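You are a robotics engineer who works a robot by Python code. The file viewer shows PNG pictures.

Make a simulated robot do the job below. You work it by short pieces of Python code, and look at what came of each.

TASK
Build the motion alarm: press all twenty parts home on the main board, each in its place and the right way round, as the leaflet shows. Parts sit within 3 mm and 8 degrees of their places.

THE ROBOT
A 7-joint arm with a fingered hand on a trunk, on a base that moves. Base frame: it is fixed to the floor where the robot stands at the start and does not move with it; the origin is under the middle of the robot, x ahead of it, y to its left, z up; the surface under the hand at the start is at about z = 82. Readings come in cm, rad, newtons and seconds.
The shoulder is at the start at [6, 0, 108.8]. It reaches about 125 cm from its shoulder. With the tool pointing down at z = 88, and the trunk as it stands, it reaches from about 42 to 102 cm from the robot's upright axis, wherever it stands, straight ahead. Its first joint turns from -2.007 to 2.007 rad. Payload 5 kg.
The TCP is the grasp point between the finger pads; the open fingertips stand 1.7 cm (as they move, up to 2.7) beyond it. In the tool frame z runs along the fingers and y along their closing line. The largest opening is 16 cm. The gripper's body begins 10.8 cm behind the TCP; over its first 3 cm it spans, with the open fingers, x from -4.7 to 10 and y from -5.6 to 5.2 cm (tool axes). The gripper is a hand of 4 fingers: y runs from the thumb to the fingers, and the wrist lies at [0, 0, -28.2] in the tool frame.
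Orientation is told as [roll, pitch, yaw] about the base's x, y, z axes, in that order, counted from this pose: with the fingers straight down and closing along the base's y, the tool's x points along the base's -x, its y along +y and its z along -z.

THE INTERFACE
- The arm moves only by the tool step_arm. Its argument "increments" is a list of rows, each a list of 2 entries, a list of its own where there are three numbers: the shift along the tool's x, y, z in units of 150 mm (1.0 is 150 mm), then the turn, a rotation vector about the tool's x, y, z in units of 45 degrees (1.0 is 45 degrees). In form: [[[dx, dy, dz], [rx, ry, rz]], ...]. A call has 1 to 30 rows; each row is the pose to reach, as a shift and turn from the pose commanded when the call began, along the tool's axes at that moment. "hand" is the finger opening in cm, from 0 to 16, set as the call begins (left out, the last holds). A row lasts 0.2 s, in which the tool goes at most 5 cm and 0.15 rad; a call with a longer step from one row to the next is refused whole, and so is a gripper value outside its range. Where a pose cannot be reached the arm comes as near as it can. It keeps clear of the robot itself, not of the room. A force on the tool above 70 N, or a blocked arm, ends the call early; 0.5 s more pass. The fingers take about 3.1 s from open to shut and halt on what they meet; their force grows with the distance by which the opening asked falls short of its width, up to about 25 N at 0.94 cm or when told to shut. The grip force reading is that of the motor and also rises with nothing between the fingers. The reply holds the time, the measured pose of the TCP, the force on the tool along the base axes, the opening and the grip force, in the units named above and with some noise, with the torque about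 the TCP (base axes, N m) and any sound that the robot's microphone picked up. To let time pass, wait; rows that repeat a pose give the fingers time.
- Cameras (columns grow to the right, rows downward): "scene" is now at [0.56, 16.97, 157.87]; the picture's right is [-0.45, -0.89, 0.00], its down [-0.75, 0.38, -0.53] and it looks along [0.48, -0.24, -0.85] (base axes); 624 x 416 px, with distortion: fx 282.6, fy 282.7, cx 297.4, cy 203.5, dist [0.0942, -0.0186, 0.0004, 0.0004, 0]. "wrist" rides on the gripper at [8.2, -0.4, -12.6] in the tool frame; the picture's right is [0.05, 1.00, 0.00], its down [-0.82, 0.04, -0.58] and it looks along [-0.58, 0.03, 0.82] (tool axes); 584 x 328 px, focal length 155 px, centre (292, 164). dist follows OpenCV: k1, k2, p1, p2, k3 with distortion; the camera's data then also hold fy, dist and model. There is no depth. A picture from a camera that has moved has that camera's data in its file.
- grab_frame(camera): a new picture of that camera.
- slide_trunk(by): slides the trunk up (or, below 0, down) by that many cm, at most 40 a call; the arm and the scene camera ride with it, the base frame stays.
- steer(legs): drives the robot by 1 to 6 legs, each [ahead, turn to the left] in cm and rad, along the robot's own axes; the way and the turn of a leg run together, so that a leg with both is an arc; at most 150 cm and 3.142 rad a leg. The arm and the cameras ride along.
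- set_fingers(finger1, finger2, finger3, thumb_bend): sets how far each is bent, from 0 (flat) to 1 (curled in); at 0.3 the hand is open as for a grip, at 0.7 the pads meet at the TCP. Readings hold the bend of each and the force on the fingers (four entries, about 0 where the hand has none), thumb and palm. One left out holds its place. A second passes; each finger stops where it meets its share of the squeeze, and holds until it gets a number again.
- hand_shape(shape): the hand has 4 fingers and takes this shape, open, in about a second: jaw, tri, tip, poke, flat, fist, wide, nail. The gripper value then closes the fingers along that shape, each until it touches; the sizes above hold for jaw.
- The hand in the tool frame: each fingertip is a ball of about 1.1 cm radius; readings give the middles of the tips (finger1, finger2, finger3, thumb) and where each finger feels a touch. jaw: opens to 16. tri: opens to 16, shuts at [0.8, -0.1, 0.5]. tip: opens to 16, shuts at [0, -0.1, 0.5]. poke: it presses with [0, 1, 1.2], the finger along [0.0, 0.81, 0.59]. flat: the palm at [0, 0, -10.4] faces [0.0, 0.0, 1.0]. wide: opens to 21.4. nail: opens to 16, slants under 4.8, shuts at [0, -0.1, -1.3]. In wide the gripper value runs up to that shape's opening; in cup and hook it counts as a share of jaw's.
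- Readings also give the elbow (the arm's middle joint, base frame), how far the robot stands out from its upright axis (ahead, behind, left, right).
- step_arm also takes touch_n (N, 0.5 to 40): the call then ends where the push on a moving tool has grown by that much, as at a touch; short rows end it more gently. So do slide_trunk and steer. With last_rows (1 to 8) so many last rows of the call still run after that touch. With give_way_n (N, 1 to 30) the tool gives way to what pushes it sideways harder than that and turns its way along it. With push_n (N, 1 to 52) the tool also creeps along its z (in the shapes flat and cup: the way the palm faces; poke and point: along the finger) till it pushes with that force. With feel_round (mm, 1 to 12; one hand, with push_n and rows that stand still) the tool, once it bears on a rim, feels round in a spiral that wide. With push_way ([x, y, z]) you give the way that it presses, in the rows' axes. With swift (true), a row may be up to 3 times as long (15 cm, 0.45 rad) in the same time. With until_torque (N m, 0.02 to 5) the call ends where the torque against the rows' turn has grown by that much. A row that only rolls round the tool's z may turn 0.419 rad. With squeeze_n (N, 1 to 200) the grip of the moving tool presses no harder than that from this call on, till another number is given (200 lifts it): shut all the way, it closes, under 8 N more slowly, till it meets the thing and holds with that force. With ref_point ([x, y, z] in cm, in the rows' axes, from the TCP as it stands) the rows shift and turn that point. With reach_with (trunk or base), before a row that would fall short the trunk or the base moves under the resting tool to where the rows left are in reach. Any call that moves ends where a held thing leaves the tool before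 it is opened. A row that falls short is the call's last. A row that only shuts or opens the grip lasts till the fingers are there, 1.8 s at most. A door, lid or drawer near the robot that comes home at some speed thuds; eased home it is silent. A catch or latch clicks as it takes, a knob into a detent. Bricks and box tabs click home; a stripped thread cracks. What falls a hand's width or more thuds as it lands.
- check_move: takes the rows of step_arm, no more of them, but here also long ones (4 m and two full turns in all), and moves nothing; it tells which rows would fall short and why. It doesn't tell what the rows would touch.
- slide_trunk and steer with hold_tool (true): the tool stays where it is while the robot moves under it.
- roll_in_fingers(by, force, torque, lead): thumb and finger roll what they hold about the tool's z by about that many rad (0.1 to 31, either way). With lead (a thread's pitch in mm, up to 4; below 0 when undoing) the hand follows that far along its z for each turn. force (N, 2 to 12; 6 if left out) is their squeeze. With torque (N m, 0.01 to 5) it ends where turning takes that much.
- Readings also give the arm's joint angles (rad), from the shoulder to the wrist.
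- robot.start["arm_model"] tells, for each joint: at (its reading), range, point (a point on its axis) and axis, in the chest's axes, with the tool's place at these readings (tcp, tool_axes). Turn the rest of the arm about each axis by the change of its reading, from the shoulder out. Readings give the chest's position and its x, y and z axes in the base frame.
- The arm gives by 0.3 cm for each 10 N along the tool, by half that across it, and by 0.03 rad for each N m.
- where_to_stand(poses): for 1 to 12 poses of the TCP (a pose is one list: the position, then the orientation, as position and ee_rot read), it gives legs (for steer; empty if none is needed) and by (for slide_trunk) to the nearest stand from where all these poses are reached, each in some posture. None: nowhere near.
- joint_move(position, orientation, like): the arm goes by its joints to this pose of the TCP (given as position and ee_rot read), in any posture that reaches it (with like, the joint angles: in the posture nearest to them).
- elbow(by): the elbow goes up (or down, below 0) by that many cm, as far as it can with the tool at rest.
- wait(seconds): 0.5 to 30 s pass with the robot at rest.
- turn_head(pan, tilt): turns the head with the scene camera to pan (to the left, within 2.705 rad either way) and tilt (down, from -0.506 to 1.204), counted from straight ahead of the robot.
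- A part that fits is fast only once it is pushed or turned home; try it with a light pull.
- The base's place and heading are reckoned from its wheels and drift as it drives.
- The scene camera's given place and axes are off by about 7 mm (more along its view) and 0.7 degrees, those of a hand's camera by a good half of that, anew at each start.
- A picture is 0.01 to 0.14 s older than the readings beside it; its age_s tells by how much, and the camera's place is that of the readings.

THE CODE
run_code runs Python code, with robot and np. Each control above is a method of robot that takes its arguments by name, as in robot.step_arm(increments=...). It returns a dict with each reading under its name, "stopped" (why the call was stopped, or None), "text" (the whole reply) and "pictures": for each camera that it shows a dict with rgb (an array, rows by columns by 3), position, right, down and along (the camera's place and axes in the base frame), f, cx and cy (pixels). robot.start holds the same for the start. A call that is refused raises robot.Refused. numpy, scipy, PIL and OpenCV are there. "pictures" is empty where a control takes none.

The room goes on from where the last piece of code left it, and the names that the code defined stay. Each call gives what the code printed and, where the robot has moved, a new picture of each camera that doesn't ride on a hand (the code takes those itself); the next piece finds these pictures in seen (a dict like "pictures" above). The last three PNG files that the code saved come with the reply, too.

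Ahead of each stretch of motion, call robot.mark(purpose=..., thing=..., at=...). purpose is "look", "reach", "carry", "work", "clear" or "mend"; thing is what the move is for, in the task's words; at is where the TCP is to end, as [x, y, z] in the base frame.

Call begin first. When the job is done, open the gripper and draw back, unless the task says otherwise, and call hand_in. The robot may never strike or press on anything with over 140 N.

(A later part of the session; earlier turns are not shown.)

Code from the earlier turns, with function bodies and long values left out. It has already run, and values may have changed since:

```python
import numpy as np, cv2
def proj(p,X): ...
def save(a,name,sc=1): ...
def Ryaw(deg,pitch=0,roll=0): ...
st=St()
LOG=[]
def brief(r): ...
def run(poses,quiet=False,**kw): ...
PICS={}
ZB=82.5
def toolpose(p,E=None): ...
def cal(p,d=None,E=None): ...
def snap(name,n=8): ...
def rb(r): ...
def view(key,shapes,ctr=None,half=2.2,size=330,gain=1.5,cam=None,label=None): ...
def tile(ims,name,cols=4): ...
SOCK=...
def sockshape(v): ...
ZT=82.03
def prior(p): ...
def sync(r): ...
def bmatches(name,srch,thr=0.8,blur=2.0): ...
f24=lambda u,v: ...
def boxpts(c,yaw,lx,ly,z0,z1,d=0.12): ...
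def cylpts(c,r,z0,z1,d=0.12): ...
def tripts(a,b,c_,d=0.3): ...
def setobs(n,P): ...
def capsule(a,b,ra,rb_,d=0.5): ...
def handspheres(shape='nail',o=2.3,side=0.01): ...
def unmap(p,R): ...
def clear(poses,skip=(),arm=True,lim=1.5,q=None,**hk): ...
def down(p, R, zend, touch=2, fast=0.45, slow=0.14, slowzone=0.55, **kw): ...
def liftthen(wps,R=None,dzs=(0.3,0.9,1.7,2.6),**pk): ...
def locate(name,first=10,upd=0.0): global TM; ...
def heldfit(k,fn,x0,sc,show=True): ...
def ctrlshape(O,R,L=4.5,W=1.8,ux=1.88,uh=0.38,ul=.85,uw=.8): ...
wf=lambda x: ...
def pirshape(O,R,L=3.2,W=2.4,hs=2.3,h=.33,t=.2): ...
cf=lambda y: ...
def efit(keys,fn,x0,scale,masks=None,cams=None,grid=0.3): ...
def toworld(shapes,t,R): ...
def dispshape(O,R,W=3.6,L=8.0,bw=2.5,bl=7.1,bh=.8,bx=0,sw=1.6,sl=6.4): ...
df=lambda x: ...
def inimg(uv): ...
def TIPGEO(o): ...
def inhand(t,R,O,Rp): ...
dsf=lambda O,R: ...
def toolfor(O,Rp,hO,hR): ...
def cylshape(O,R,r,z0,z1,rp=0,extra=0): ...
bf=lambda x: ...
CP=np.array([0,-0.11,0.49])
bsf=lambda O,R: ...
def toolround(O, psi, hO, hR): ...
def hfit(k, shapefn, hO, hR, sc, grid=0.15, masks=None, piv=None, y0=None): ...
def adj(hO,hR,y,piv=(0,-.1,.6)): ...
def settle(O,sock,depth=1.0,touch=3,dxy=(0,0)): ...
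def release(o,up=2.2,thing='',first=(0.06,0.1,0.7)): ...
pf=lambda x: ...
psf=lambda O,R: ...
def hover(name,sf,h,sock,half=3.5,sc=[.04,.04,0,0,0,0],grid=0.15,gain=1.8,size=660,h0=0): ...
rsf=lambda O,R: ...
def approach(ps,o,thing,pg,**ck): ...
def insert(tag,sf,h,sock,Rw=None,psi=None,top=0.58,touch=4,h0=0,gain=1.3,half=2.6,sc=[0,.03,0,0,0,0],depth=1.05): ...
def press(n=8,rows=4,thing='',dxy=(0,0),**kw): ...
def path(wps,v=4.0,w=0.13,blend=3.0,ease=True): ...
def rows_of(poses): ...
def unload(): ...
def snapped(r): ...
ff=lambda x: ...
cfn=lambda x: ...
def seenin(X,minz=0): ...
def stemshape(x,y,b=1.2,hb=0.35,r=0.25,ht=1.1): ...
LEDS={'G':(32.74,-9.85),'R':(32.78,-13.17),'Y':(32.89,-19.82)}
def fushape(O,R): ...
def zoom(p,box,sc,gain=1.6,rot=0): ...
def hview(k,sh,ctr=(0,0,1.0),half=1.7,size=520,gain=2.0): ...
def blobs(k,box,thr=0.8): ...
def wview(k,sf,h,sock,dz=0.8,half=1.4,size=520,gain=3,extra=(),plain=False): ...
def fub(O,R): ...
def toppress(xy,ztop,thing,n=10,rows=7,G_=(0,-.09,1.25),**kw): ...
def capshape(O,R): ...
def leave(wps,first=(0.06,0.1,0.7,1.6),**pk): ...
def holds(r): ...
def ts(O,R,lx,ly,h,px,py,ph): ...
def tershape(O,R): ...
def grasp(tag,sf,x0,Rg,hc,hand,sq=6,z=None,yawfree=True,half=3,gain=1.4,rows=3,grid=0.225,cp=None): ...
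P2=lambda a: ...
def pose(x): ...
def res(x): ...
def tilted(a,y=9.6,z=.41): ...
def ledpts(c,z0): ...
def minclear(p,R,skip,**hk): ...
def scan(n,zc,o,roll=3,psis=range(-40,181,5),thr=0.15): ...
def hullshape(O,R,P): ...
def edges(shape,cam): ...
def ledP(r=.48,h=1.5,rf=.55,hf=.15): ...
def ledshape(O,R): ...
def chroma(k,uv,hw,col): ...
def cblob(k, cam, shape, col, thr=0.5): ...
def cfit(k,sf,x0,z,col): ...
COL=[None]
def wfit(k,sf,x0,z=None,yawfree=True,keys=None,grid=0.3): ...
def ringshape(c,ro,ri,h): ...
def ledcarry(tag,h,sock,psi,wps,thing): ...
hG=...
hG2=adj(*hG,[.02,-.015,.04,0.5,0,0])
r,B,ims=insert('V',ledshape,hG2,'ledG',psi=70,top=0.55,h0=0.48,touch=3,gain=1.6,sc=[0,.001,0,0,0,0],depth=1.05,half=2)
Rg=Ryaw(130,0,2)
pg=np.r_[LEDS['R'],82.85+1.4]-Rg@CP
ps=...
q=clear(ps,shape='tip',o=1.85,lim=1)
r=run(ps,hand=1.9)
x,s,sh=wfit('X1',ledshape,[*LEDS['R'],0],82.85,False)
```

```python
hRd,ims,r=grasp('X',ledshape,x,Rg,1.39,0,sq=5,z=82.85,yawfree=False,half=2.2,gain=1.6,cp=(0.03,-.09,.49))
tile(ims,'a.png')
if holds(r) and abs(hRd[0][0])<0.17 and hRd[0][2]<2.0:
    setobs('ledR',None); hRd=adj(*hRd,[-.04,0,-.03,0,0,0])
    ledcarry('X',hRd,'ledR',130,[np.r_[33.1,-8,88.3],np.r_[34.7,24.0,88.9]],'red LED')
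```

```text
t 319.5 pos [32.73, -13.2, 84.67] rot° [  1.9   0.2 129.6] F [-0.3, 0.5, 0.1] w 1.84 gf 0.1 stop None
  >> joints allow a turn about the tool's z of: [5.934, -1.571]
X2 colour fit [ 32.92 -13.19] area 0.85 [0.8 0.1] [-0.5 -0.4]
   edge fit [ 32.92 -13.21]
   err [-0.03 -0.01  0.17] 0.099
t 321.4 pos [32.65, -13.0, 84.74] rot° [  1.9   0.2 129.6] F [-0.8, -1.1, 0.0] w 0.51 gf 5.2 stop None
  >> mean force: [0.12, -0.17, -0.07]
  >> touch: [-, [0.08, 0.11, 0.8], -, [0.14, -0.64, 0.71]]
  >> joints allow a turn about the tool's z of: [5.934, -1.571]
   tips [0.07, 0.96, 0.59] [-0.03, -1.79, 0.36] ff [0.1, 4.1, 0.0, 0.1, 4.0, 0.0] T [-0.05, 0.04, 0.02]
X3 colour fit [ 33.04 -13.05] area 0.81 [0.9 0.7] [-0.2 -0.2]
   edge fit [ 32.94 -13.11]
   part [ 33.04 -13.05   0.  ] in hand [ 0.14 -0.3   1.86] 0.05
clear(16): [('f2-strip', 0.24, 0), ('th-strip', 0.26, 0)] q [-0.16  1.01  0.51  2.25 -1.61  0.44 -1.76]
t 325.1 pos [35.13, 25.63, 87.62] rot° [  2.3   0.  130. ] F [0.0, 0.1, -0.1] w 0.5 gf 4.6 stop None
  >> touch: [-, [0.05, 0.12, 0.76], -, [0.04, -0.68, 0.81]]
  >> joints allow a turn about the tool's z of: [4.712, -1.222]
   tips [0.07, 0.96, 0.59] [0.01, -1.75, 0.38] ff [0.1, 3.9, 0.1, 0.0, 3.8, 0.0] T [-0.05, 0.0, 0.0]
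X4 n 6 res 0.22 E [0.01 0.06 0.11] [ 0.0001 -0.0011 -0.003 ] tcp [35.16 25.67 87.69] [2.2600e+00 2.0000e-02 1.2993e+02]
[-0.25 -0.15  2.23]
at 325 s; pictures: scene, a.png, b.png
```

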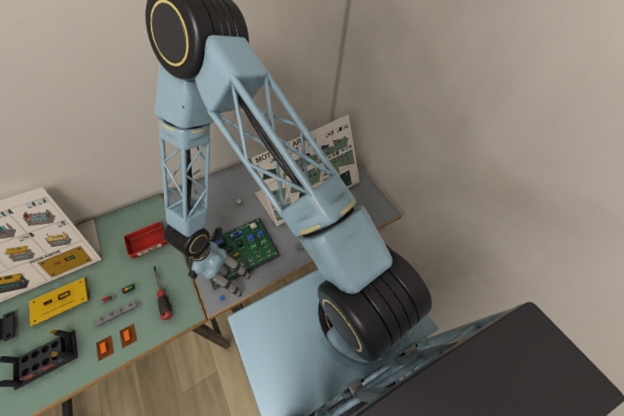

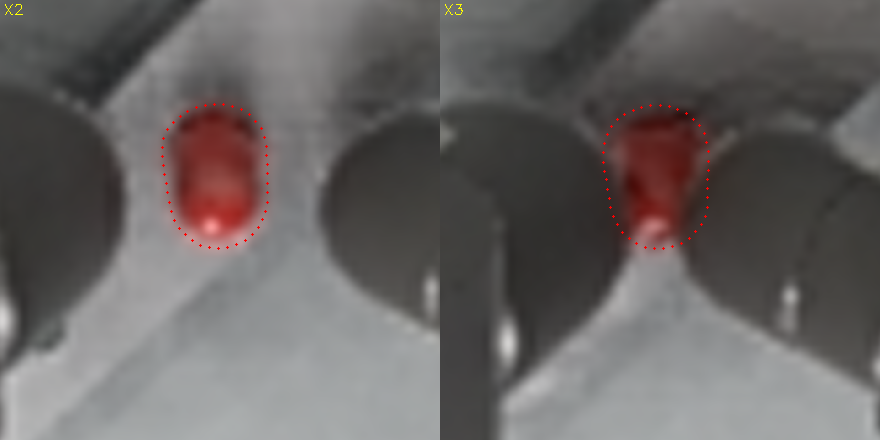

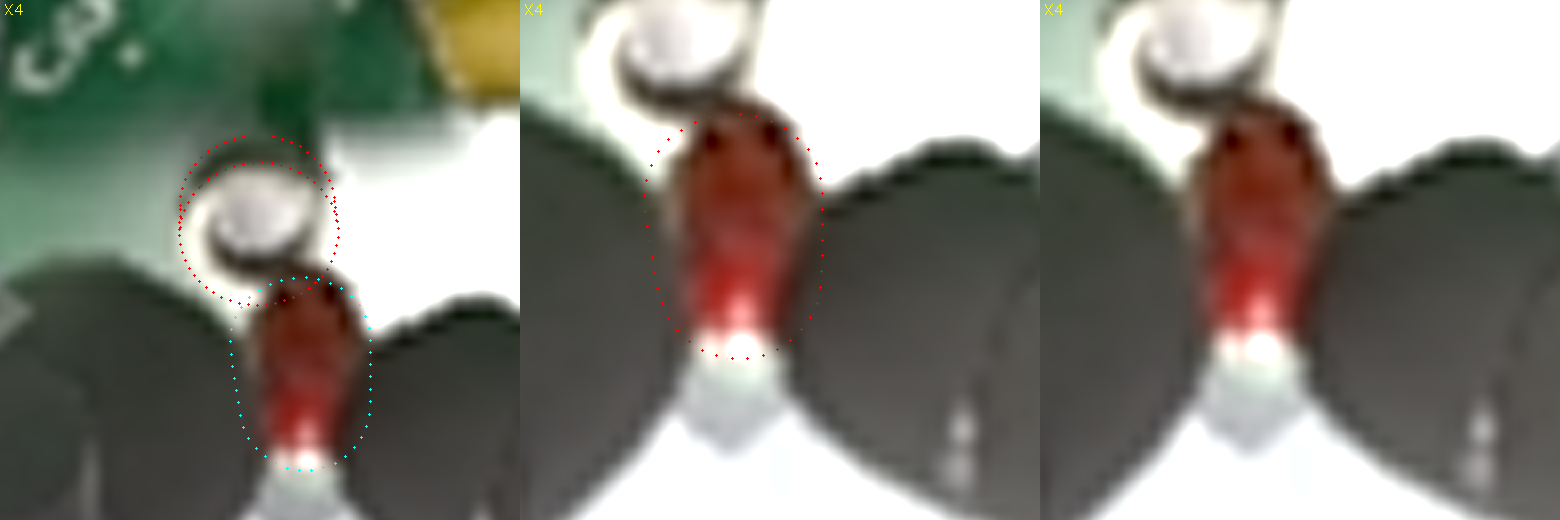

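```python
hR2=adj(*hRd,[-.01,.025,.06,0,0,0])
r,B,ims=insert('X',ledshape,hR2,'ledR',psi=130,top=0.55,h0=0.48,touch=3,gain=1.2,sc=[0,.001,0,0,0,0],depth=1.05,half=2)
tile(ims,'a.png')
```

```text
X5 n 5 res 0.23 E [-0.02  0.11  0.16] [-0.     -0.0013 -0.0045] tcp [35.41 25.94 86.6 ] [  1.91   0.47 129.94]
X5 held corr [0. 0. 0. 0. 0. 0.] 0.081
   foot [35.64 25.99 84.22] [-0.1 -0.2  0.2] err [-0.01  0.1 ] over board 0.61
t 327.8 pos [35.44, 25.82, 86.05] rot° [  1.9   0.4 130. ] F [-0.1, -0.9, 1.6] w 0.48 gf 5.1 stop stopped in row 6: the force on the tool changed by as much as was asked; the commanded pose now lies on the row's line, as far along as the tool got
  >> touch: [-, [0.06, 0.17, 0.7], -, [0.1, -0.69, 0.72]]
  >> joints allow a turn about the tool's z of: [4.887, -2.618]
  >> heard: snap
  >> stopped in row 6: the force on the tool changed by as much as was asked; the commanded pose now lies on the row's line, as far along as the tool got
   tips [0.07, 0.96, 0.59] [0.01, -1.75, 0.38] ff [0.0, 4.8, 0.0, 0.0, 4.7, 0.1] T [0.02, -0.02, -0.01]
X6 n 5 res 0.22 E [-0.    0.08  0.14] [-0.0001 -0.0014 -0.0042] tcp [35.49 25.86 86.14] [  1.94   0.47 129.87]
X6 held corr [ 0. -0.  0.  0.  0.  0.] 0.059
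   foot [35.72 25.92 83.76] [-0.2 -0.2  0.1] err [0.07 0.03] over board 0.15
at 328 s; pictures: scene, a.png
```

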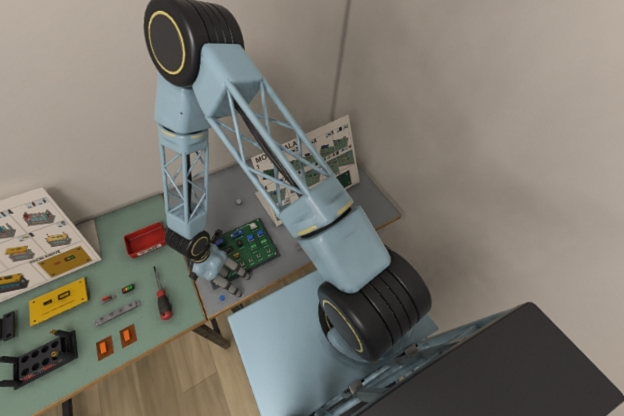

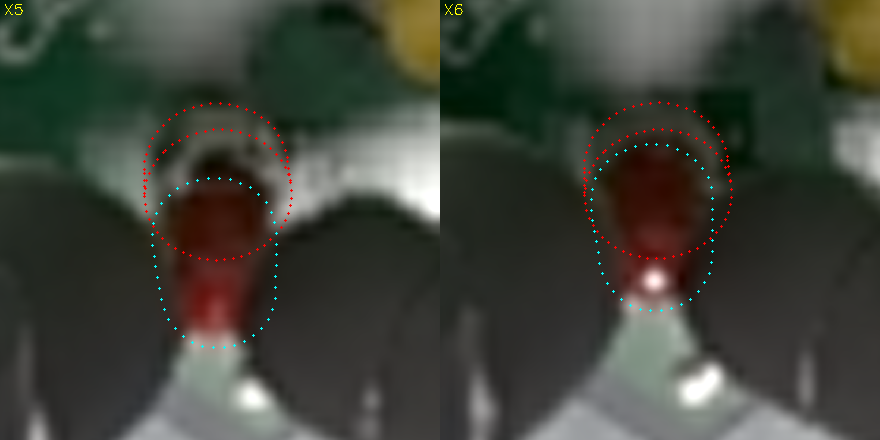

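```python
setobs('inR',ledpts(SOCK['ledR'][1:3],ZB+.55)); COL[0]=None
LOOSE={'blue':(28.3,27.8),'white':(64.3,29.1),'orange':(77.65,-24.75),'knob':(62,8.2)}
def visible(k,X):
    cam=cal(PICS[k]); u=np.round(proj(cam,np.array(X,float))[0]).astype(int); a=PICS[k]['rgb'][u[1]-1:u[1]+2,u[0]-1:u[0]+2].reshape(-1,3).mean(0); return a
ims=[]; VK={}
for n,c in LOOSE.items():
    L_=[]; seen_=set()
    for a,k,_ in seenin([*c,83.0]):
        col=visible(k,[*c,82.9]); ok={'blue':col[2]>col[0]+25,'orange':col[0]>col[2]+30,'white':col.min()>95,'knob':col.min()>85}[n]
        if ok and k[0] not in seen_: L_.append(k); seen_.add(k[0])
    VK[n]=L_; print(n,L_)
    ims+=[view(k,[('cyl',np.r_[c,ZT],np.eye(3),.8 if n!='knob' else 1.1,0,1.27 if n!='knob' else 1.9)],ctr=[*c,82.8],size=260,half=2.0,gain=1.3) for k in (L_*6)[:6]]
tile(ims,'a.png',6)
```

```text
blue ['F3', 'D3', 'U6', 'Q6', 'V5', 'X6', 'R4', 'O3', 'M2', 'S6', 'T7', 'N1', 'E1']
white ['G11', 'C3', 'M2', 'F5', 'N2', 'D3', 'Q6', 'R8', 'P7', 'O7', 'V6', 'S6', 'J6', 'T7', 'E4', 'L2', 'W0']
orange ['E5', 'K2', 'M2', 'J4', 'C1', 'W0']
knob ['G16', 'K2', 'O7', 'S6', 'N2', 'P0', 'T7', 'C3', 'M2', 'Q1', 'U4', 'R2', 'E4', 'L2', 'B1', 'W0']
at 328 s; pictures: a.png
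```

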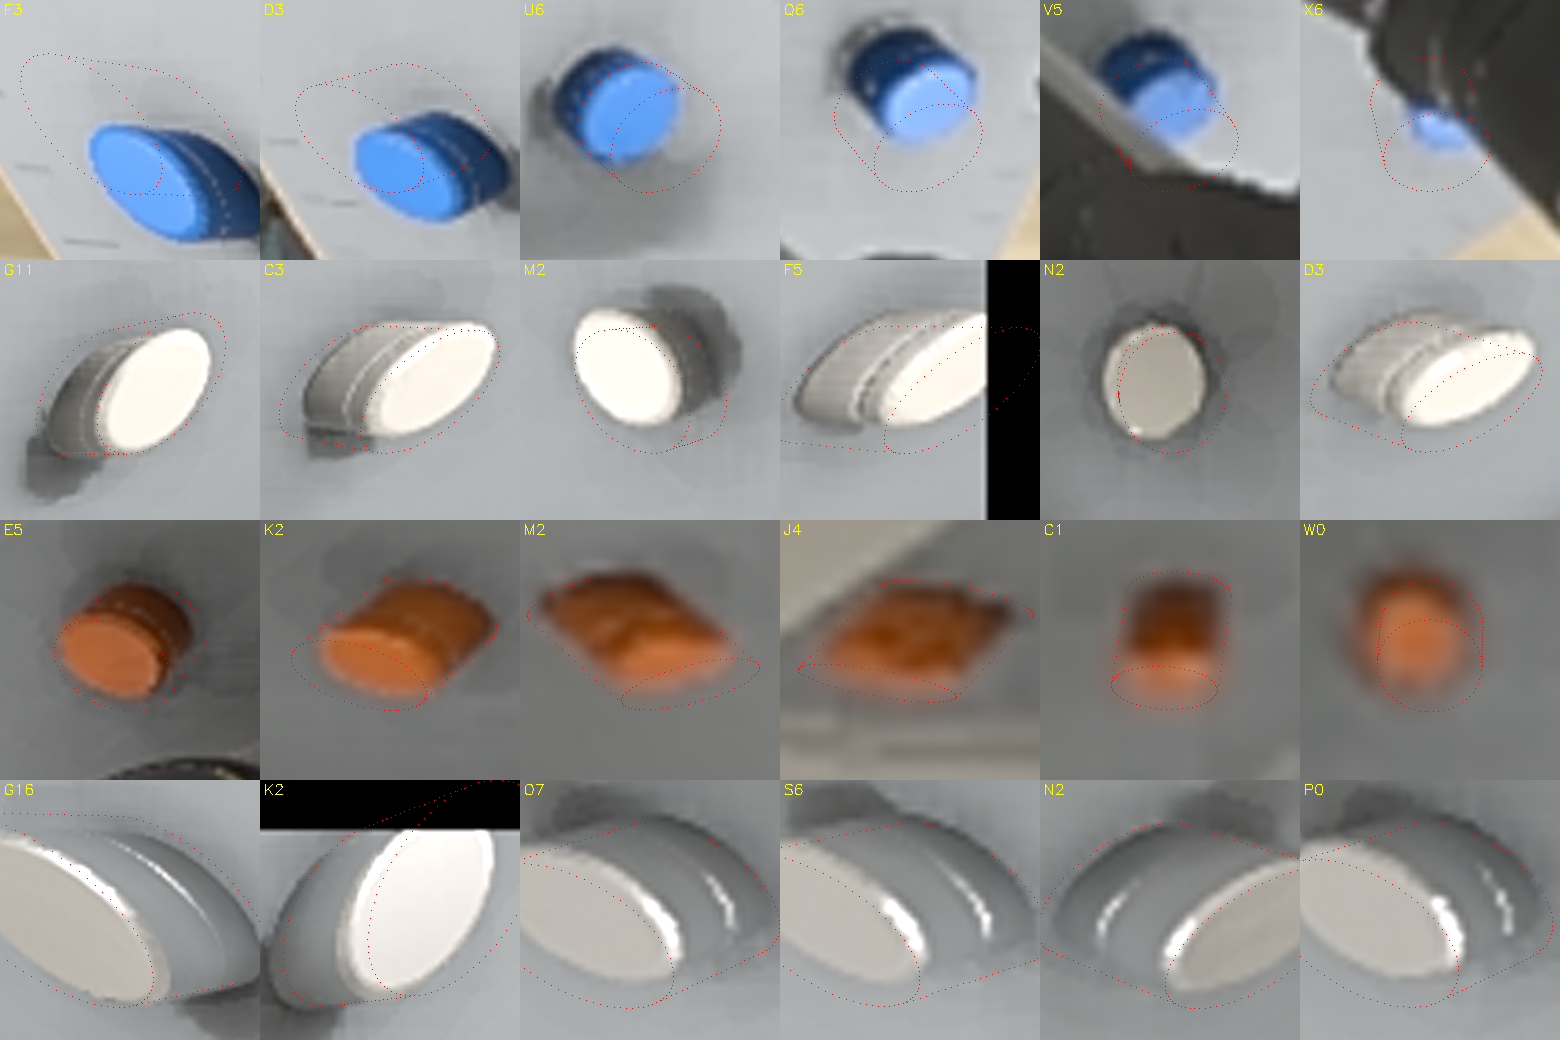

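```python
ims=[]; FIT={}
for n,ks,x0 in(('blue',['F3','D3','U6','Q6','U4','Q4'],[28.65,27.35,.75,1.1]),('white',['G11','C3','M2','N2','D3','N1'],[64.4,29.15,.75,1.1]),('orange',['E5','E4','K2','K1','M2','E3'],[77.65,-24.75,.75,1.1]),('knob',['G16','O7','S6','N2','P0','C3'],[62.05,8.1,1.05,1.6])):
    fn=lambda x:[('cyl',np.r_[x[:2],ZT],np.eye(3),x[2],0,x[3])]
    x=x0
    for it in range(2): x,s=efit(ks,fn,x,[.05,.05,.03,.06],grid=.3 if it==0 else 0)
    print(n,np.round(x,3),round(s,3)); FIT[n]=x
    ims+=[view(k,fn(x),ctr=[*x[:2],ZT+x[3]/2],size=260,half=2.0 if n!='knob' else 3,gain=1.3) for k in ks]
tile(ims,'a.png',6)
```

```text
blue [28.41  27.131  0.717  1.012] 0.153
white [64.405 29.365  0.745  0.953] 0.128
orange [ 77.747 -24.73    0.702   0.962] 0.096
knob [62.047  8.003  1.046  1.541] 0.07
at 328 s; pictures: a.png
```

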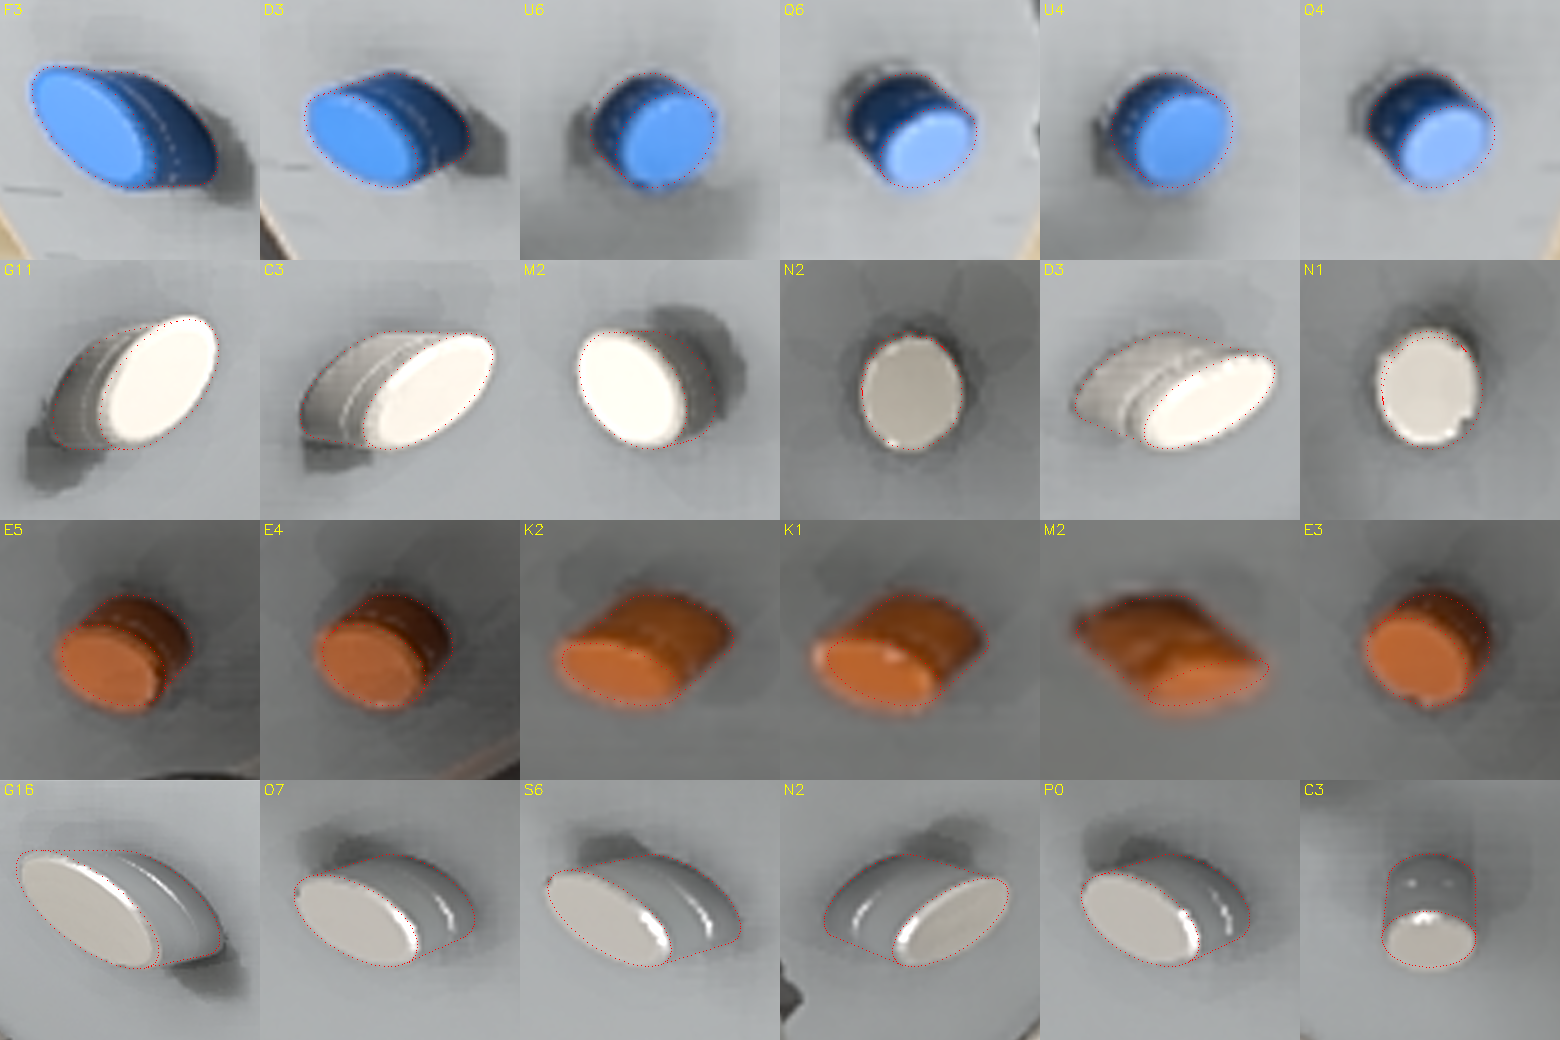

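```python
for l in LOG:
    if l.get('shape')=='nail': print(round(l['clock'],1),np.round(l['position'],2),'w',l['gripper_width'],'gf',l['grasp_force'],l['fingertips'][0],l['fingertips'][1],l['fingertips'][3],l.get('touch'),l['finger forces'][1],l['finger forces'][4],l['ft_force'])
def scann(n,zc,o,roll=0,psis=range(-40,181,5),thr=0.1):
    out=[]
    for psi in psis:
        R=Ryaw(psi,0,roll); p=np.r_[SOCK[n][1:3],zc]-R@np.array([0,-.1,0])
        a=minclear(p,R,('s_'+n,),shape='nail',o=o,side=.28); out.append((psi,)+a)
    print(n,roll,' '.join('%d:%.2f(%s)'%o for o in out if o[1]>thr))
setobs('blue',None)
for n in('stop','arm','test'):
    scann(n,ZB+.45-.05,2.0); setobs('tmp'+n,cylpts(SOCK[n][1:3],.72,ZB+.4,ZB+1.42))
for n in('stop','arm','test'): setobs('tmp'+n,None)
```

```text
16.2 [58.26 15.53 88.98] w 4.57 gf 0.0 [3.03, 12.47, -1.53] [-0.03, 2.56, -1.14] [0.0, -4.17, -0.56] None 0.0 0.0 [-0.3, 0.4, 0.8]
18.9 [58.4  15.12 83.54] w 2.25 gf 0.1 [3.02, 12.47, -1.39] [0.06, 2.22, -1.24] [0.02, -2.49, -1.31] None 0.1 0.0 [-0.8, -0.2, 0.1]
21.0 [58.33 14.93 81.88] w 2.31 gf 0.1 [2.97, 12.47, -1.43] [0.06, 2.22, -1.24] [0.0, -2.42, -1.38] [None, None, None, [0.05, -2.42, -0.15]] 0.2 1.5 [-0.6, -0.5, 1.8]
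22.5 [58.31 15.04 81.9 ] w 0.92 gf 5.3 [3.0, 11.73, -0.93] [0.06, 1.3, -1.18] [0.01, -1.88, -1.43] [[2.98, 11.66, 0.02], [0.08, 0.44, -0.74], [-3.09, 11.65, 0.04], [0.07, -0.89, -0.95]] 3.5 3.5 [1.0, 1.0, 4.0]
25.6 [43.56 25.18 87.63] w 0.75 gf 5.0 [2.99, 10.05, 0.17] [0.06, 1.3, -1.18] [0.07, -1.83, -1.4] [None, [0.03, 0.45, -0.81], None, [-0.04, -0.85, -0.77]] 3.6 3.5 [-0.3, 0.2, -0.7]
26.9 [43.73 24.73 84.26] w 0.74 gf 4.3 [2.99, 10.05, 0.17] [0.06, 1.3, -1.18] [0.07, -1.83, -1.4] [None, [0.06, 0.52, -0.84], None, [0.03, -0.86, -0.73]] 3.6 3.5 [0.4, -1.4, -0.1]
28.5 [43.56 24.69 83.79] w 0.76 gf 4.9 [2.99, 10.05, 0.17] [0.06, 1.3, -1.18] [0.07, -1.83, -1.4] [None, [-0.05, 0.52, -0.69], None, [-0.11, -0.91, -0.73]] 3.8 4.5 [0.5, -0.2, 1.1]
29.9 [43.59 24.65 83.74] w 0.86 gf 5.1 [2.99, 10.05, 0.17] [0.06, 1.3, -1.18] [0.07, -1.83, -1.4] [None, [0.05, 0.62, -0.59], None, [-0.12, -1.0, -0.44]] 8.6 9.8 [-1.1, -1.2, 7.5]
31.4 [43.54 24.77 84.82] w 1.93 gf 0.0 [2.93, 11.85, -1.03] [-0.03, 1.94, -1.18] [-0.1, -2.39, -1.37] None 0.1 0.1 [-1.2, -0.8, -1.1]
34.7 [43.59 24.77 84.15] w 0.01 gf 5.0 [3.01, 9.95, 0.11] [0.0, 0.72, -1.33] [-0.08, -1.25, -1.52] [None, [0.02, 0.26, -0.58], None, [0.0, -0.57, -0.62]] 11.9 11.4 [-0.4, 0.5, 14.0]
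35.8 [43.46 24.56 87.67] w 2.27 gf 0.1 [3.01, 12.51, -1.48] [-0.01, 2.2, -1.19] [0.02, -2.52, -1.38] None 0.0 0.0 [-0.3, 0.5, 0.5]
44.0 [ 68.73 -28.28 114.21] w 2.35 gf 0.0 [3.01, 12.51, -1.48] [-0.01, 2.2, -1.19] [0.02, -2.52, -1.38] None 0.0 0.0 [0.4, -0.1, -0.2]
47.0 [ 70.96 -30.78  85.08] w 2.35 gf 0.1 [3.01, 12.51, -1.48] [-0.01, 2.2, -1.19] [0.02, -2.52, -1.38] None 0.1 0.1 [-0.3, 0.3, -0.9]
49.9 [ 71.11 -31.48  81.95] w 2.38 gf 0.1 [3.01, 12.51, -1.48] [-0.01, 2.2, -1.19] [0.02, -2.52, -1.38] [None, None, None, [-0.05, -2.54, -0.21]] 0.0 0.9 [1.4, -0.2, 2.3]
52.3 [ 71.06 -31.46  81.92] w 0.67 gf 5.6 [3.07, 11.13, -0.46] [0.03, 1.31, -1.17] [0.08, -1.79, -1.32] [[2.73, 10.81, 0.29], [-0.08, 0.58, -0.67], [-3.02, 11.27, 0.3], [0.0, -0.83, -0.67]] 4.2 5.0 [-1.5, -2.3, 6.1]
58.8 [44.7  19.35 86.65] w 0.61 gf 4.9 [2.98, 10.86, -0.22] [0.04, 1.17, -1.18] [0.03, -1.8, -1.32] [None, [0.0, 0.54, -0.49], None, [0.03, -0.87, -0.48]] 4.2 4.2 [0.7, -0.3, 0.1]
59.3 [43.55 19.61 86.12] w 0.61 gf 4.9 [2.98, 10.86, -0.22] [0.04, 1.17, -1.18] [0.03, -1.8, -1.32] [None, [0.06, 0.45, -0.51], None, [0.0, -0.9, -0.61]] 4.3 4.3 [1.1, -0.2, 0.2]
60.3 [43.54 19.72 84.45] w 0.61 gf 4.9 [2.98, 10.86, -0.22] [0.04, 1.17, -1.18] [0.03, -1.8, -1.32] [None, [0.02, 0.46, -0.5], None, [-0.02, -0.92, -0.58]] 4.2 4.3 [-0.7, -0.8, 0.1]
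62.0 [43.47 19.85 83.95] w 0.62 gf 4.7 [2.98, 10.86, -0.22] [0.02, 1.26, -1.16] [0.03, -1.8, -1.32] [None, [-0.01, 0.57, -0.37], None, [0.01, -0.84, -0.57]] 4.9 4.7 [0.2, 0.9, 0.7]
64.2 [43.41 19.82 85.  ] w 1.79 gf 0.0 [2.93, 12.49, -1.52] [-0.02, 2.01, -1.07] [-0.01, -2.13, -1.31] None 0.1 0.1 [-0.1, 0.8, 0.0]
66.5 [43.44 19.59 84.02] w 0.01 gf 4.8 [3.1, 10.37, 0.02] [-0.01, 0.78, -1.3] [0.0, -1.15, -1.56] [None, [0.02, 0.3, -0.6], None, [-0.01, -0.48, -0.59]] 12.3 10.8 [1.2, 2.3, 15.1]
68.0 [49.89 19.48 91.06] w 5.51 gf 0.1 [3.03, 12.53, -1.52] [-0.04, 3.91, -0.59] [-0.02, -3.93, -0.71] None 0.0 0.1 [-0.1, -0.7, 0.5]
90.1 [73.83 19.85 85.  ] w 5.75 gf 0.1 [3.03, 12.36, -1.58] [0.03, 3.62, -0.86] [-0.05, -4.18, -0.52] None 0.0 0.0 [-0.5, -0.2, -0.1]
91.4 [73.82 19.94 84.02] w 4.81 gf 0.0 [2.95, 12.12, -1.34] [-0.04, 3.41, -1.23] [0.04, -3.61, -1.47] None 0.0 0.0 [0.2, -0.2, 0.4]
94.2 [73.64 20.1  81.98] w 4.8 gf 0.0 [3.01, 12.54, -1.51] [-0.04, 3.41, -1.23] [0.04, -3.61, -1.47] [None, [-0.48, 2.84, -0.09], None, None] 0.6 0.1 [-0.2, -0.2, 1.0]
95.9 [73.7  20.25 82.2 ] w 3.93 gf 5.6 [3.0, 11.15, -0.47] [-0.01, 2.83, -1.34] [0.04, -3.4, -1.36] [[2.94, 11.12, 0.41], [0.05, 2.41, -0.54], [-3.02, 11.2, 0.42], [0.03, -2.19, -1.37]] 3.1 3.5 [0.0, 1.7, 9.6]
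98.4 [73.79 20.11 83.86] w 4.8 gf 0.0 [3.01, 12.43, -1.38] [0.01, 3.37, -1.2] [0.01, -3.62, -1.43] None 0.0 0.0 [-0.7, -0.8, 0.3]
100.5 [75.93 20.33 82.16] w 1.06 gf 0.0 [3.04, 12.23, -1.27] [0.04, 1.6, -1.27] [0.01, -1.82, -1.4] None 0.0 0.0 [0.8, 0.0, -0.5]
102.8 [73.05 19.24 82.23] w 1.05 gf 0.1 [3.0, 12.51, -1.54] [0.04, 1.6, -1.27] [0.01, -1.82, -1.4] None 0.0 0.0 [-0.1, -1.1, -0.4]
106.2 [71.13 20.71 84.37] w 2.76 gf 0.0 [3.0, 12.51, -1.54] [0.02, 2.52, -1.18] [-0.02, -2.73, -1.3] None 0.0 0.1 [-0.5, 0.0, 1.3]
108.9 [71.24 20.57 81.87] w 2.8 gf 0.0 [3.0, 12.51, -1.54] [0.02, 2.52, -1.18] [-0.02, -2.73, -1.3] [None, None, None, [-0.03, -2.66, -0.03]] 0.0 1.8 [0.0, -0.9, 1.3]
110.8 [71.04 20.73 81.92] w 1.57 gf 5.2 [3.01, 10.95, -0.27] [-0.03, 1.68, -1.34] [-0.03, -2.22, -1.48] [[3.04, 10.89, 0.53], [-0.05, 0.82, -0.94], [-3.01, 10.95, 0.55], [-0.02, -1.22, -0.93]] 2.5 2.8 [-3.6, 1.1, 6.5]
123.6 [48.22 14.08 85.14] w 2.44 gf 0.0 [2.99, 12.44, -1.53] [0.0, 2.24, -1.21] [-0.03, -2.5, -1.43] None 0.1 0.1 [0.1, 0.4, 0.6]
125.9 [48.04 14.12 84.33] w 0.0 gf 5.3 [2.96, 10.83, -0.25] [0.04, 0.71, -1.28] [-0.02, -1.21, -1.49] None 0.0 0.1 [-1.1, -1.1, 12.9]
127.8 [52.94 13.06 90.84] w 8.71 gf 0.1 [3.06, 12.42, -1.5] [-0.05, 5.43, 0.59] [0.04, -5.68, 0.4] None 0.0 0.0 [-0.4, 0.0, 0.4]
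stop 0 140:0.34(th-ter1) 145:0.56(th-fuse) 150:0.39(th-s_test) 155:0.20(th-s_test)
arm 0 50:0.55(th-ter1) 55:0.59(th-fuse) 60:0.33(th-fuse)
test 0 85:0.33(th-ter1) 90:0.37(th-buz) 95:0.24(th-buz) 100:0.22(th-buz) 105:0.30(th-buz) 110:0.18(th-fuse)
at 328 s; pictures: none, as the robot has not moved
```

```python
for n in('blue','white','orange'): setobs(n,cylpts(FIT[n][:2],.72,ZT,ZT+1.0))
setobs('knob',cylpts(FIT['knob'][:2],1.05,ZT,ZT+1.55))
unload()
CN=np.array([0,-.1,-0.6])
Rg=Ryaw(145,0,2); pg=np.r_[FIT['blue'][:2],ZT+.58]-Rg@CN; print(pg)
ps=leave([(np.r_[33.5,26.3,88.3],Ryaw(134,0,2)),(pg+[0,0,5.2],Rg)],first=(0.1,0.25,0.9,1.7),v=3,w=0.13,blend=2)
q=clear(ps,shape='tip',o=1.8,lim=1); clear([(pg,Rg)],shape='nail',o=2.5,q=q,lim=2); clear([(pg+[0,0,5.2],Rg)],shape='tip',o=14,q=q,lim=3)
print(robot.check_move(increments=rows_of([ps[-1],(pg,Rg),(np.r_[35.9,10.3,84.0],Rg)]))['text'])
robot.mark(purpose='reach',thing='blue button cap',at=list(map(float,pg)))
r=run(ps,hand=1.8)
r=robot.hand_shape(shape='nail'); st.r=r; brief(r); print(r['fingertips'])
def btnshape(O,R): return [('cyl',O,R,0.72,0,1.0)]
p=snap('Y0'); locate('Y0'); x,s,sh=wfit('Y0',btnshape,[*FIT['blue'][:2],0],ZT,False); print(x,s,st.p)
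save(cv2.resize(p['rgb'],None,fx=2,fy=2,interpolation=cv2.INTER_CUBIC),'b.png')
tile([view('Y0',sh,ctr=[x[0],x[1],82.6],size=500,half=2.6)],'a.png')
```

```text
[28.34035665 27.03201204 82.01385545]
clear(8): [('th-inR', 0.4, 0), ('f2-inR', 0.6, 0), ('th-capA', 0.64, 0), ('f2-inY', 0.72, 0), ('th-s_ledR', 0.91, 0), ('th-board', 0.93, 0), ('f2-s_ledR', 0.94, 0), ('f2-board', 0.95, 0)] q [-0.24  1.02  0.53  2.35 -1.83  0.48 -1.69]
clear(1): [('th-table', 0.05, 0), ('f2-table', 0.18, 0), ('th-blue', 0.56, 0), ('f2-blue', 0.6, 0), ('f1-table', 0.69, 0), ('f3-table', 0.69, 0), ('th-bbase', 0.93, 0), ('th-board', 1.8, 0)] q [-0.25  1.15  0.5   2.3  -1.97  0.51 -1.6 ]
clear(1): [] q [-0.24  1.02  0.53  2.35 -1.83  0.48 -1.69]
every row is in reach
fingertips at the last pose, as now bent (base frame): [[32.7, 0.3, 84.1], [35.4, 9.4, 83.4], [27.7, 3.6, 84.2], [36.9, 11.6, 83.6]]
t 329.8 pos [28.25, 26.9, 87.11] rot° [ 2.100e+00 -1.000e-01  1.452e+02] F [0.6, -0.3, -0.2] w 1.86 gf 0.0 stop None
  >> joints allow a turn about the tool's z of: [5.061, -2.443]
t 330.7 pos [28.25, 26.9, 87.12] rot° [  2.1  -0.2 145.2] F [0.7, 0.8, -0.4] w 15.93 gf 0.1 stop None
[[3.06, 12.45, -1.44], [-0.04, 8.92, 0.61], [-3.0, 12.17, -1.23], [-0.06, -8.92, 0.46]]
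too few 2
[28.43735831 27.12687835  0.        ] 0.13630568615251726 [28.34035665 27.03201204 87.21385545]
at 331 s; pictures: scene, b.png, a.png
```

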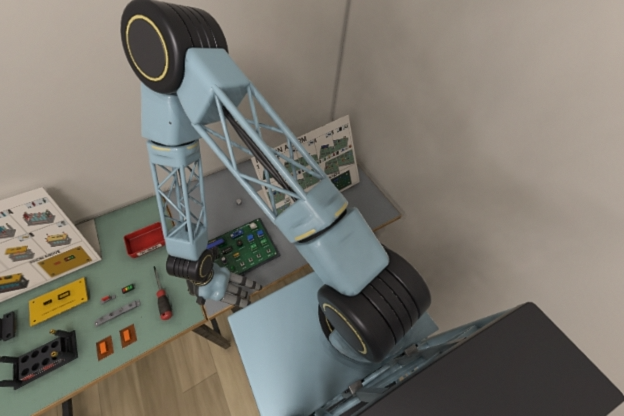

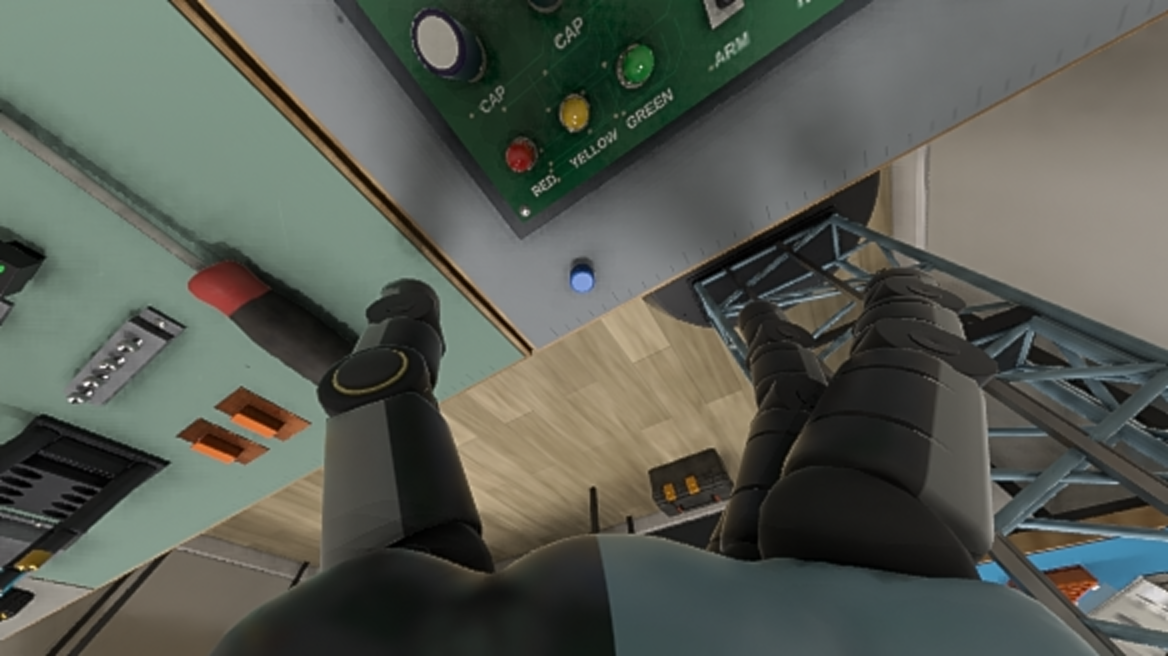

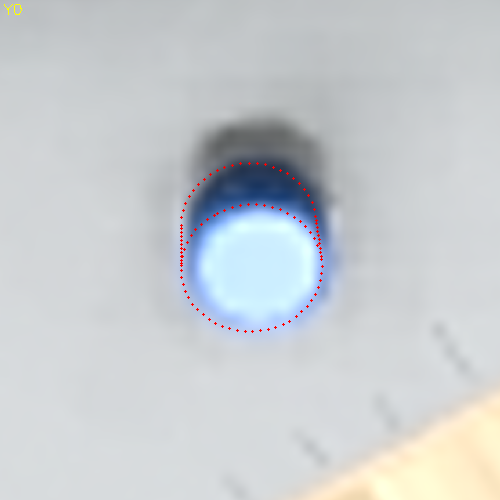

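```python
x0=np.array([28.41,27.10,0]); pg=np.r_[x0[:2],ZT+.58]-Rg@CN
p0=st.p.copy(); ph=pg+[0,0,1.9]
ps=[(p0+(ph-p0)*a,Rg) for a in(0.02,.05,.09,.14,.2,.28,.37,.47,.58,.7,.82,.92,.98,1)]
r=run(ps,hand=2.5); rb(r)
COL[0]=None
p=snap('Y1'); locate('Y1'); x,s,sh=wfit('Y1',btnshape,x0,ZT,False); print(x,s,st.p,toolpose(p)[0])
tile([view('Y1',sh,ctr=[x[0],x[1],82.6],size=500,half=2.6,gain=1.0)],'a.png')
```

```text
t 336.5 pos [28.28, 26.92, 83.85] rot° [  2.1  -0.2 145.2] F [-0.7, -0.3, -0.1] w 2.56 gf 0.0 stop None
  >> joints allow a turn about the tool's z of: [5.061, -2.443]
   tips [0.0, 2.31, -1.23] [-0.03, -2.51, -1.35] ff [0.1, 0.0, 0.1, 0.0, 0.0, 0.0] T [0.02, -0.01, 0.03]
too few 1
[28.4339496  27.04637315  0.        ] 0.12892571476074036 [28.34066678 27.0009819  83.91385545] [28.3285042  26.88929204 83.84024712]
at 337 s; pictures: scene, a.png
```

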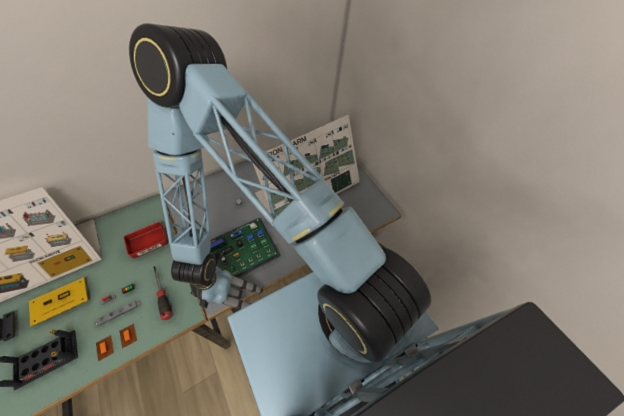

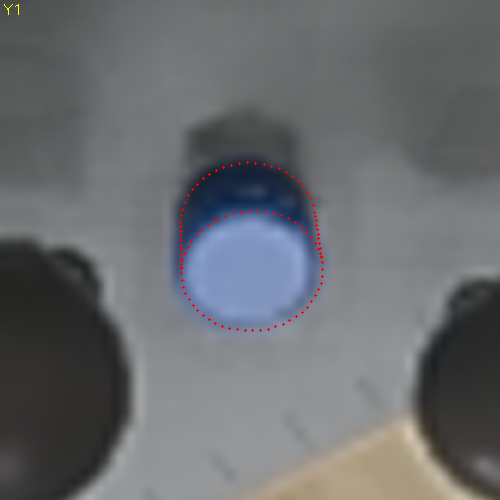

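```python
def btnshape(O,R): return [('cyl',O,R,0.74,0,1.0)]
hB_,ims,r=grasp('Y',btnshape,x,Rg,0.6,0,sq=5,z=ZT,yawfree=False,half=2.2,gain=1.3,cp=CN,rows=4,grid=0.15)
print(r['fingertips'])
tile(ims,'a.png')
```

```text
t 337.4 pos [28.28, 26.91, 81.98] rot° [  2.1  -0.2 145.2] F [0.0, 0.1, -0.7] w 2.56 gf 0.2 stop None
  >> joints allow a turn about the tool's z of: [5.061, -2.443]
   err [0.02 0.02 0.11] 0.131
t 339.5 pos [28.22, 26.78, 82.16] rot° [  2.2   0.3 145.1] F [-1.1, -1.3, 1.8] w 0.91 gf 4.5 stop None
  >> mean force: [-0.12, -0.42, 0.95]
  >> touch: [[3.31, 10.75, 0.57], [0.0, 0.63, -0.84], -, [-0.05, -0.93, -0.82]]
  >> joints allow a turn about the tool's z of: [5.061, -2.443]
   tips [0.01, 1.28, -1.23] [0.01, -1.87, -1.41] ff [1.9, 3.1, 0.0, 0.0, 3.1, 0.0] T [-0.18, 0.1, -0.09]
   part [28.4 27.1  0. ] in hand [-0.06 -0.36  0.07] 0.097
[[2.97, 10.9, -0.2], [0.01, 1.28, -1.23], [-2.99, 10.82, -0.18], [0.01, -1.87, -1.41]]
at 340 s; pictures: scene, a.png
```

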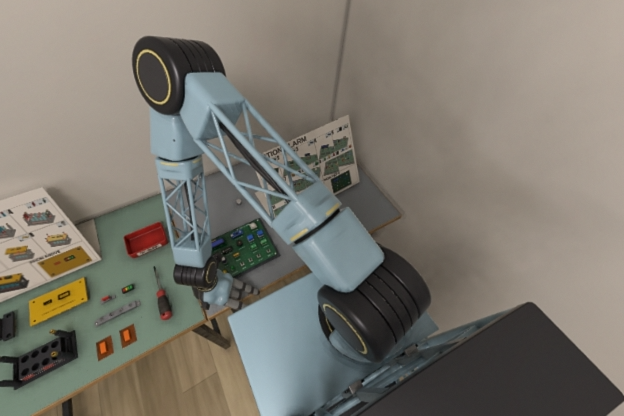

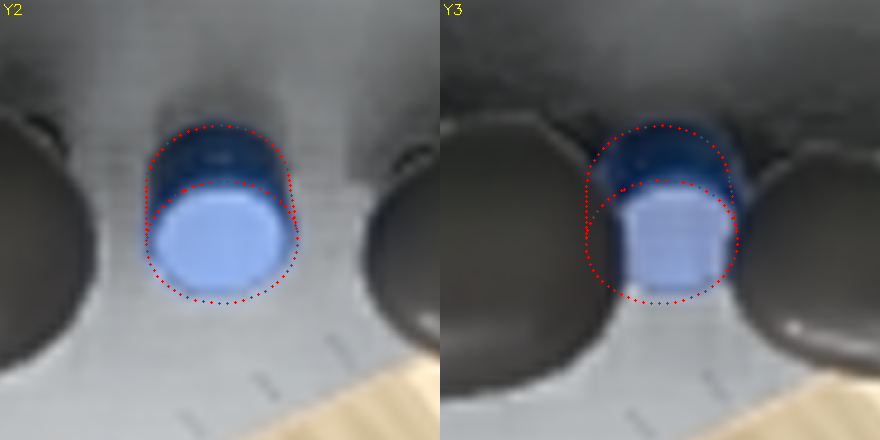

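```python
hB_=adj(*hB_,[0,.12,0,0,0,0]); R=st.R.copy(); p0=st.p.copy()
pp,Rp=toolround(np.r_[SOCK['stop'][1:3],ZB+.45],145,*hB_)
robot.mark(purpose='carry',thing='blue button cap',at=list(map(float,pp)))
r=run([(p0+[0,0,d],R) for d in(.1,.35,.6)]); rb(r)
p=snap('Y3b')
tile([hview(k,s_,ctr=(0,-.2,-.4),half=1.6,gain=1.4) for k,s_ in(('Y3',btnshape(*hB_)),('Y3b',btnshape(*hB_)),('Y3b',[]))],'a.png')
```

```text
t 340.5 pos [28.26, 26.87, 82.67] rot° [  1.9   0.3 145.3] F [0.4, -0.3, 0.0] w 0.78 gf 5.0 stop None
  >> touch: [-, [-0.17, 0.52, -0.37], -, [0.08, -0.96, -0.39]]
  >> joints allow a turn about the tool's z of: [5.061, -2.443]
   tips [0.0, 1.25, -1.26] [0.0, -1.81, -1.31] ff [0.0, 3.2, 0.1, 0.1, 3.3, 0.1] T [-0.01, 0.0, 0.04]
at 341 s; pictures: scene, a.png
```

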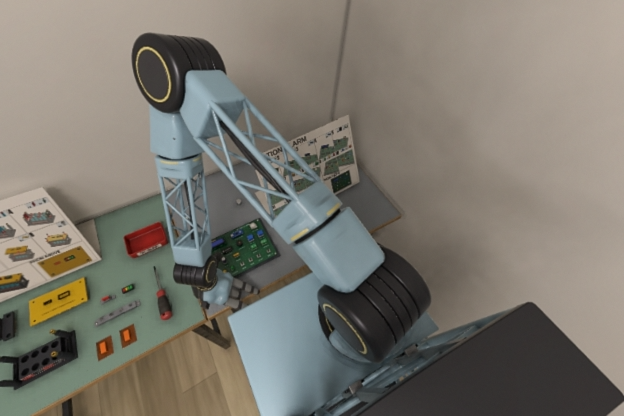

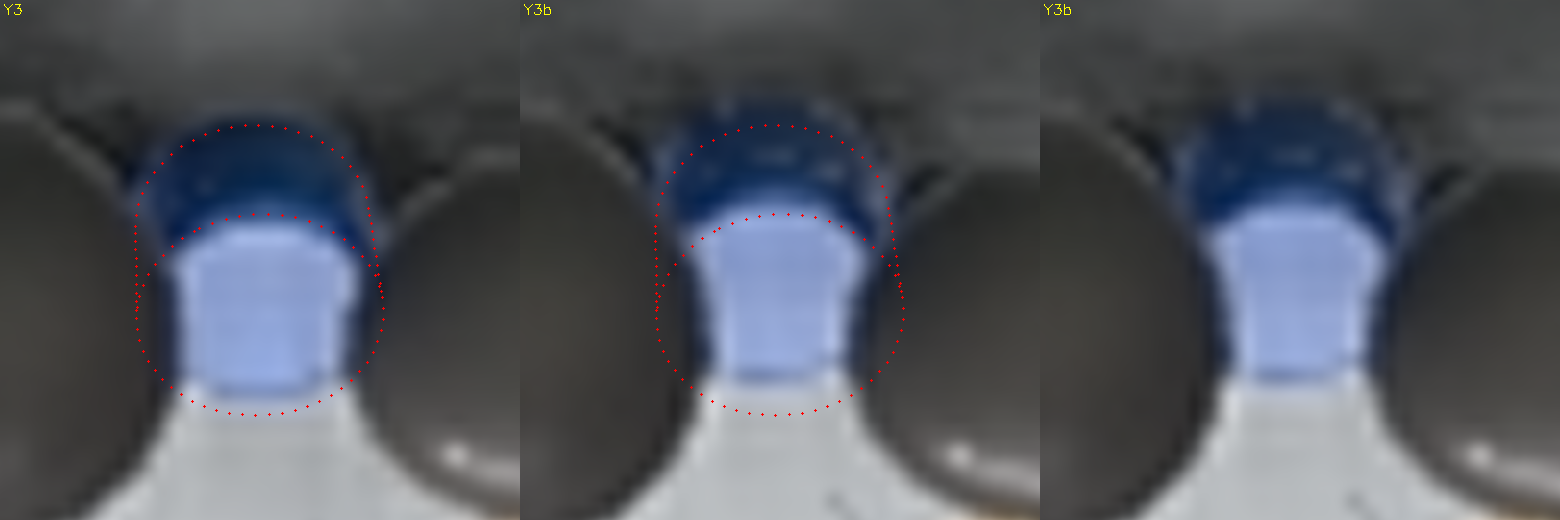

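```python
setobs('blue',None); hB2_=adj(*hB_,[0,0,.2,0,0,0])
pp,Rp=toolround(np.r_[SOCK['stop'][1:3],ZB+1.03+0.9],145,*hB2_)
ps=liftthen([(np.r_[29.8,22,86.9],st.R),(np.r_[34.6,11.6,86.9],Rp),(pp,Rp)],dzs=(0.5,1.3,2.3),v=3.2,blend=2.5)
clear(ps,shape='nail',o=.8,side=.28,lim=1.3)
r=run(ps); rb(r)
snap('Y4'); t,R=locate('Y4'); st.p,st.R=t,R
def stemsh(n): return stemshape(*SOCK[n][1:3],1.2,.34,.26,1.03)
h=hB2_; print(np.round(t+R@h[0]-np.r_[SOCK['stop'][1:3],ZB],2))
tile([view('Y4',stemsh('stop')+toworld(btnshape(*h),t,R),ctr=np.r_[SOCK['stop'][1:3],ZB+1.2],size=520,half=2.2,gain=1.5),hview('Y4',btnshape(*h),ctr=(0,-.2,-.4),half=1.6,gain=1.6),hview('Y4',[],ctr=(0,-.2,-.4),half=1.6,gain=1.6)],'a.png')
```

```text
clear(11): [('f3-table', -0.15, 0), ('f1-table', -0.11, 0), ('th-table', 1.27, 0)] q [ 0.04  0.99  0.33  2.38 -2.09  0.35 -1.83]
t 343.1 pos [35.69, 9.98, 85.97] rot° [1.800e+00 1.000e-01 1.448e+02] F [-0.6, -0.2, 0.1] w 0.54 gf 4.5 stop None
  >> touch: [-, [-0.18, 0.45, -0.29], -, [0.1, -0.93, -0.31]]
  >> joints allow a turn about the tool's z of: [5.411, -1.92]
   tips [-0.02, 1.35, -1.12] [-0.01, -1.7, -1.36] ff [0.0, 3.7, 0.0, 0.0, 3.7, 0.0] T [0.0, 0.01, -0.03]
Y4 n 11 res 0.3 E [-0.11  0.07 -0.02] [ 0.0007 -0.0014 -0.0025] tcp [35.68 10.03 85.92] [  1.75   0.2  144.74]
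[-0.14 -0.03  2.03]
at 343 s; pictures: scene, a.png
```

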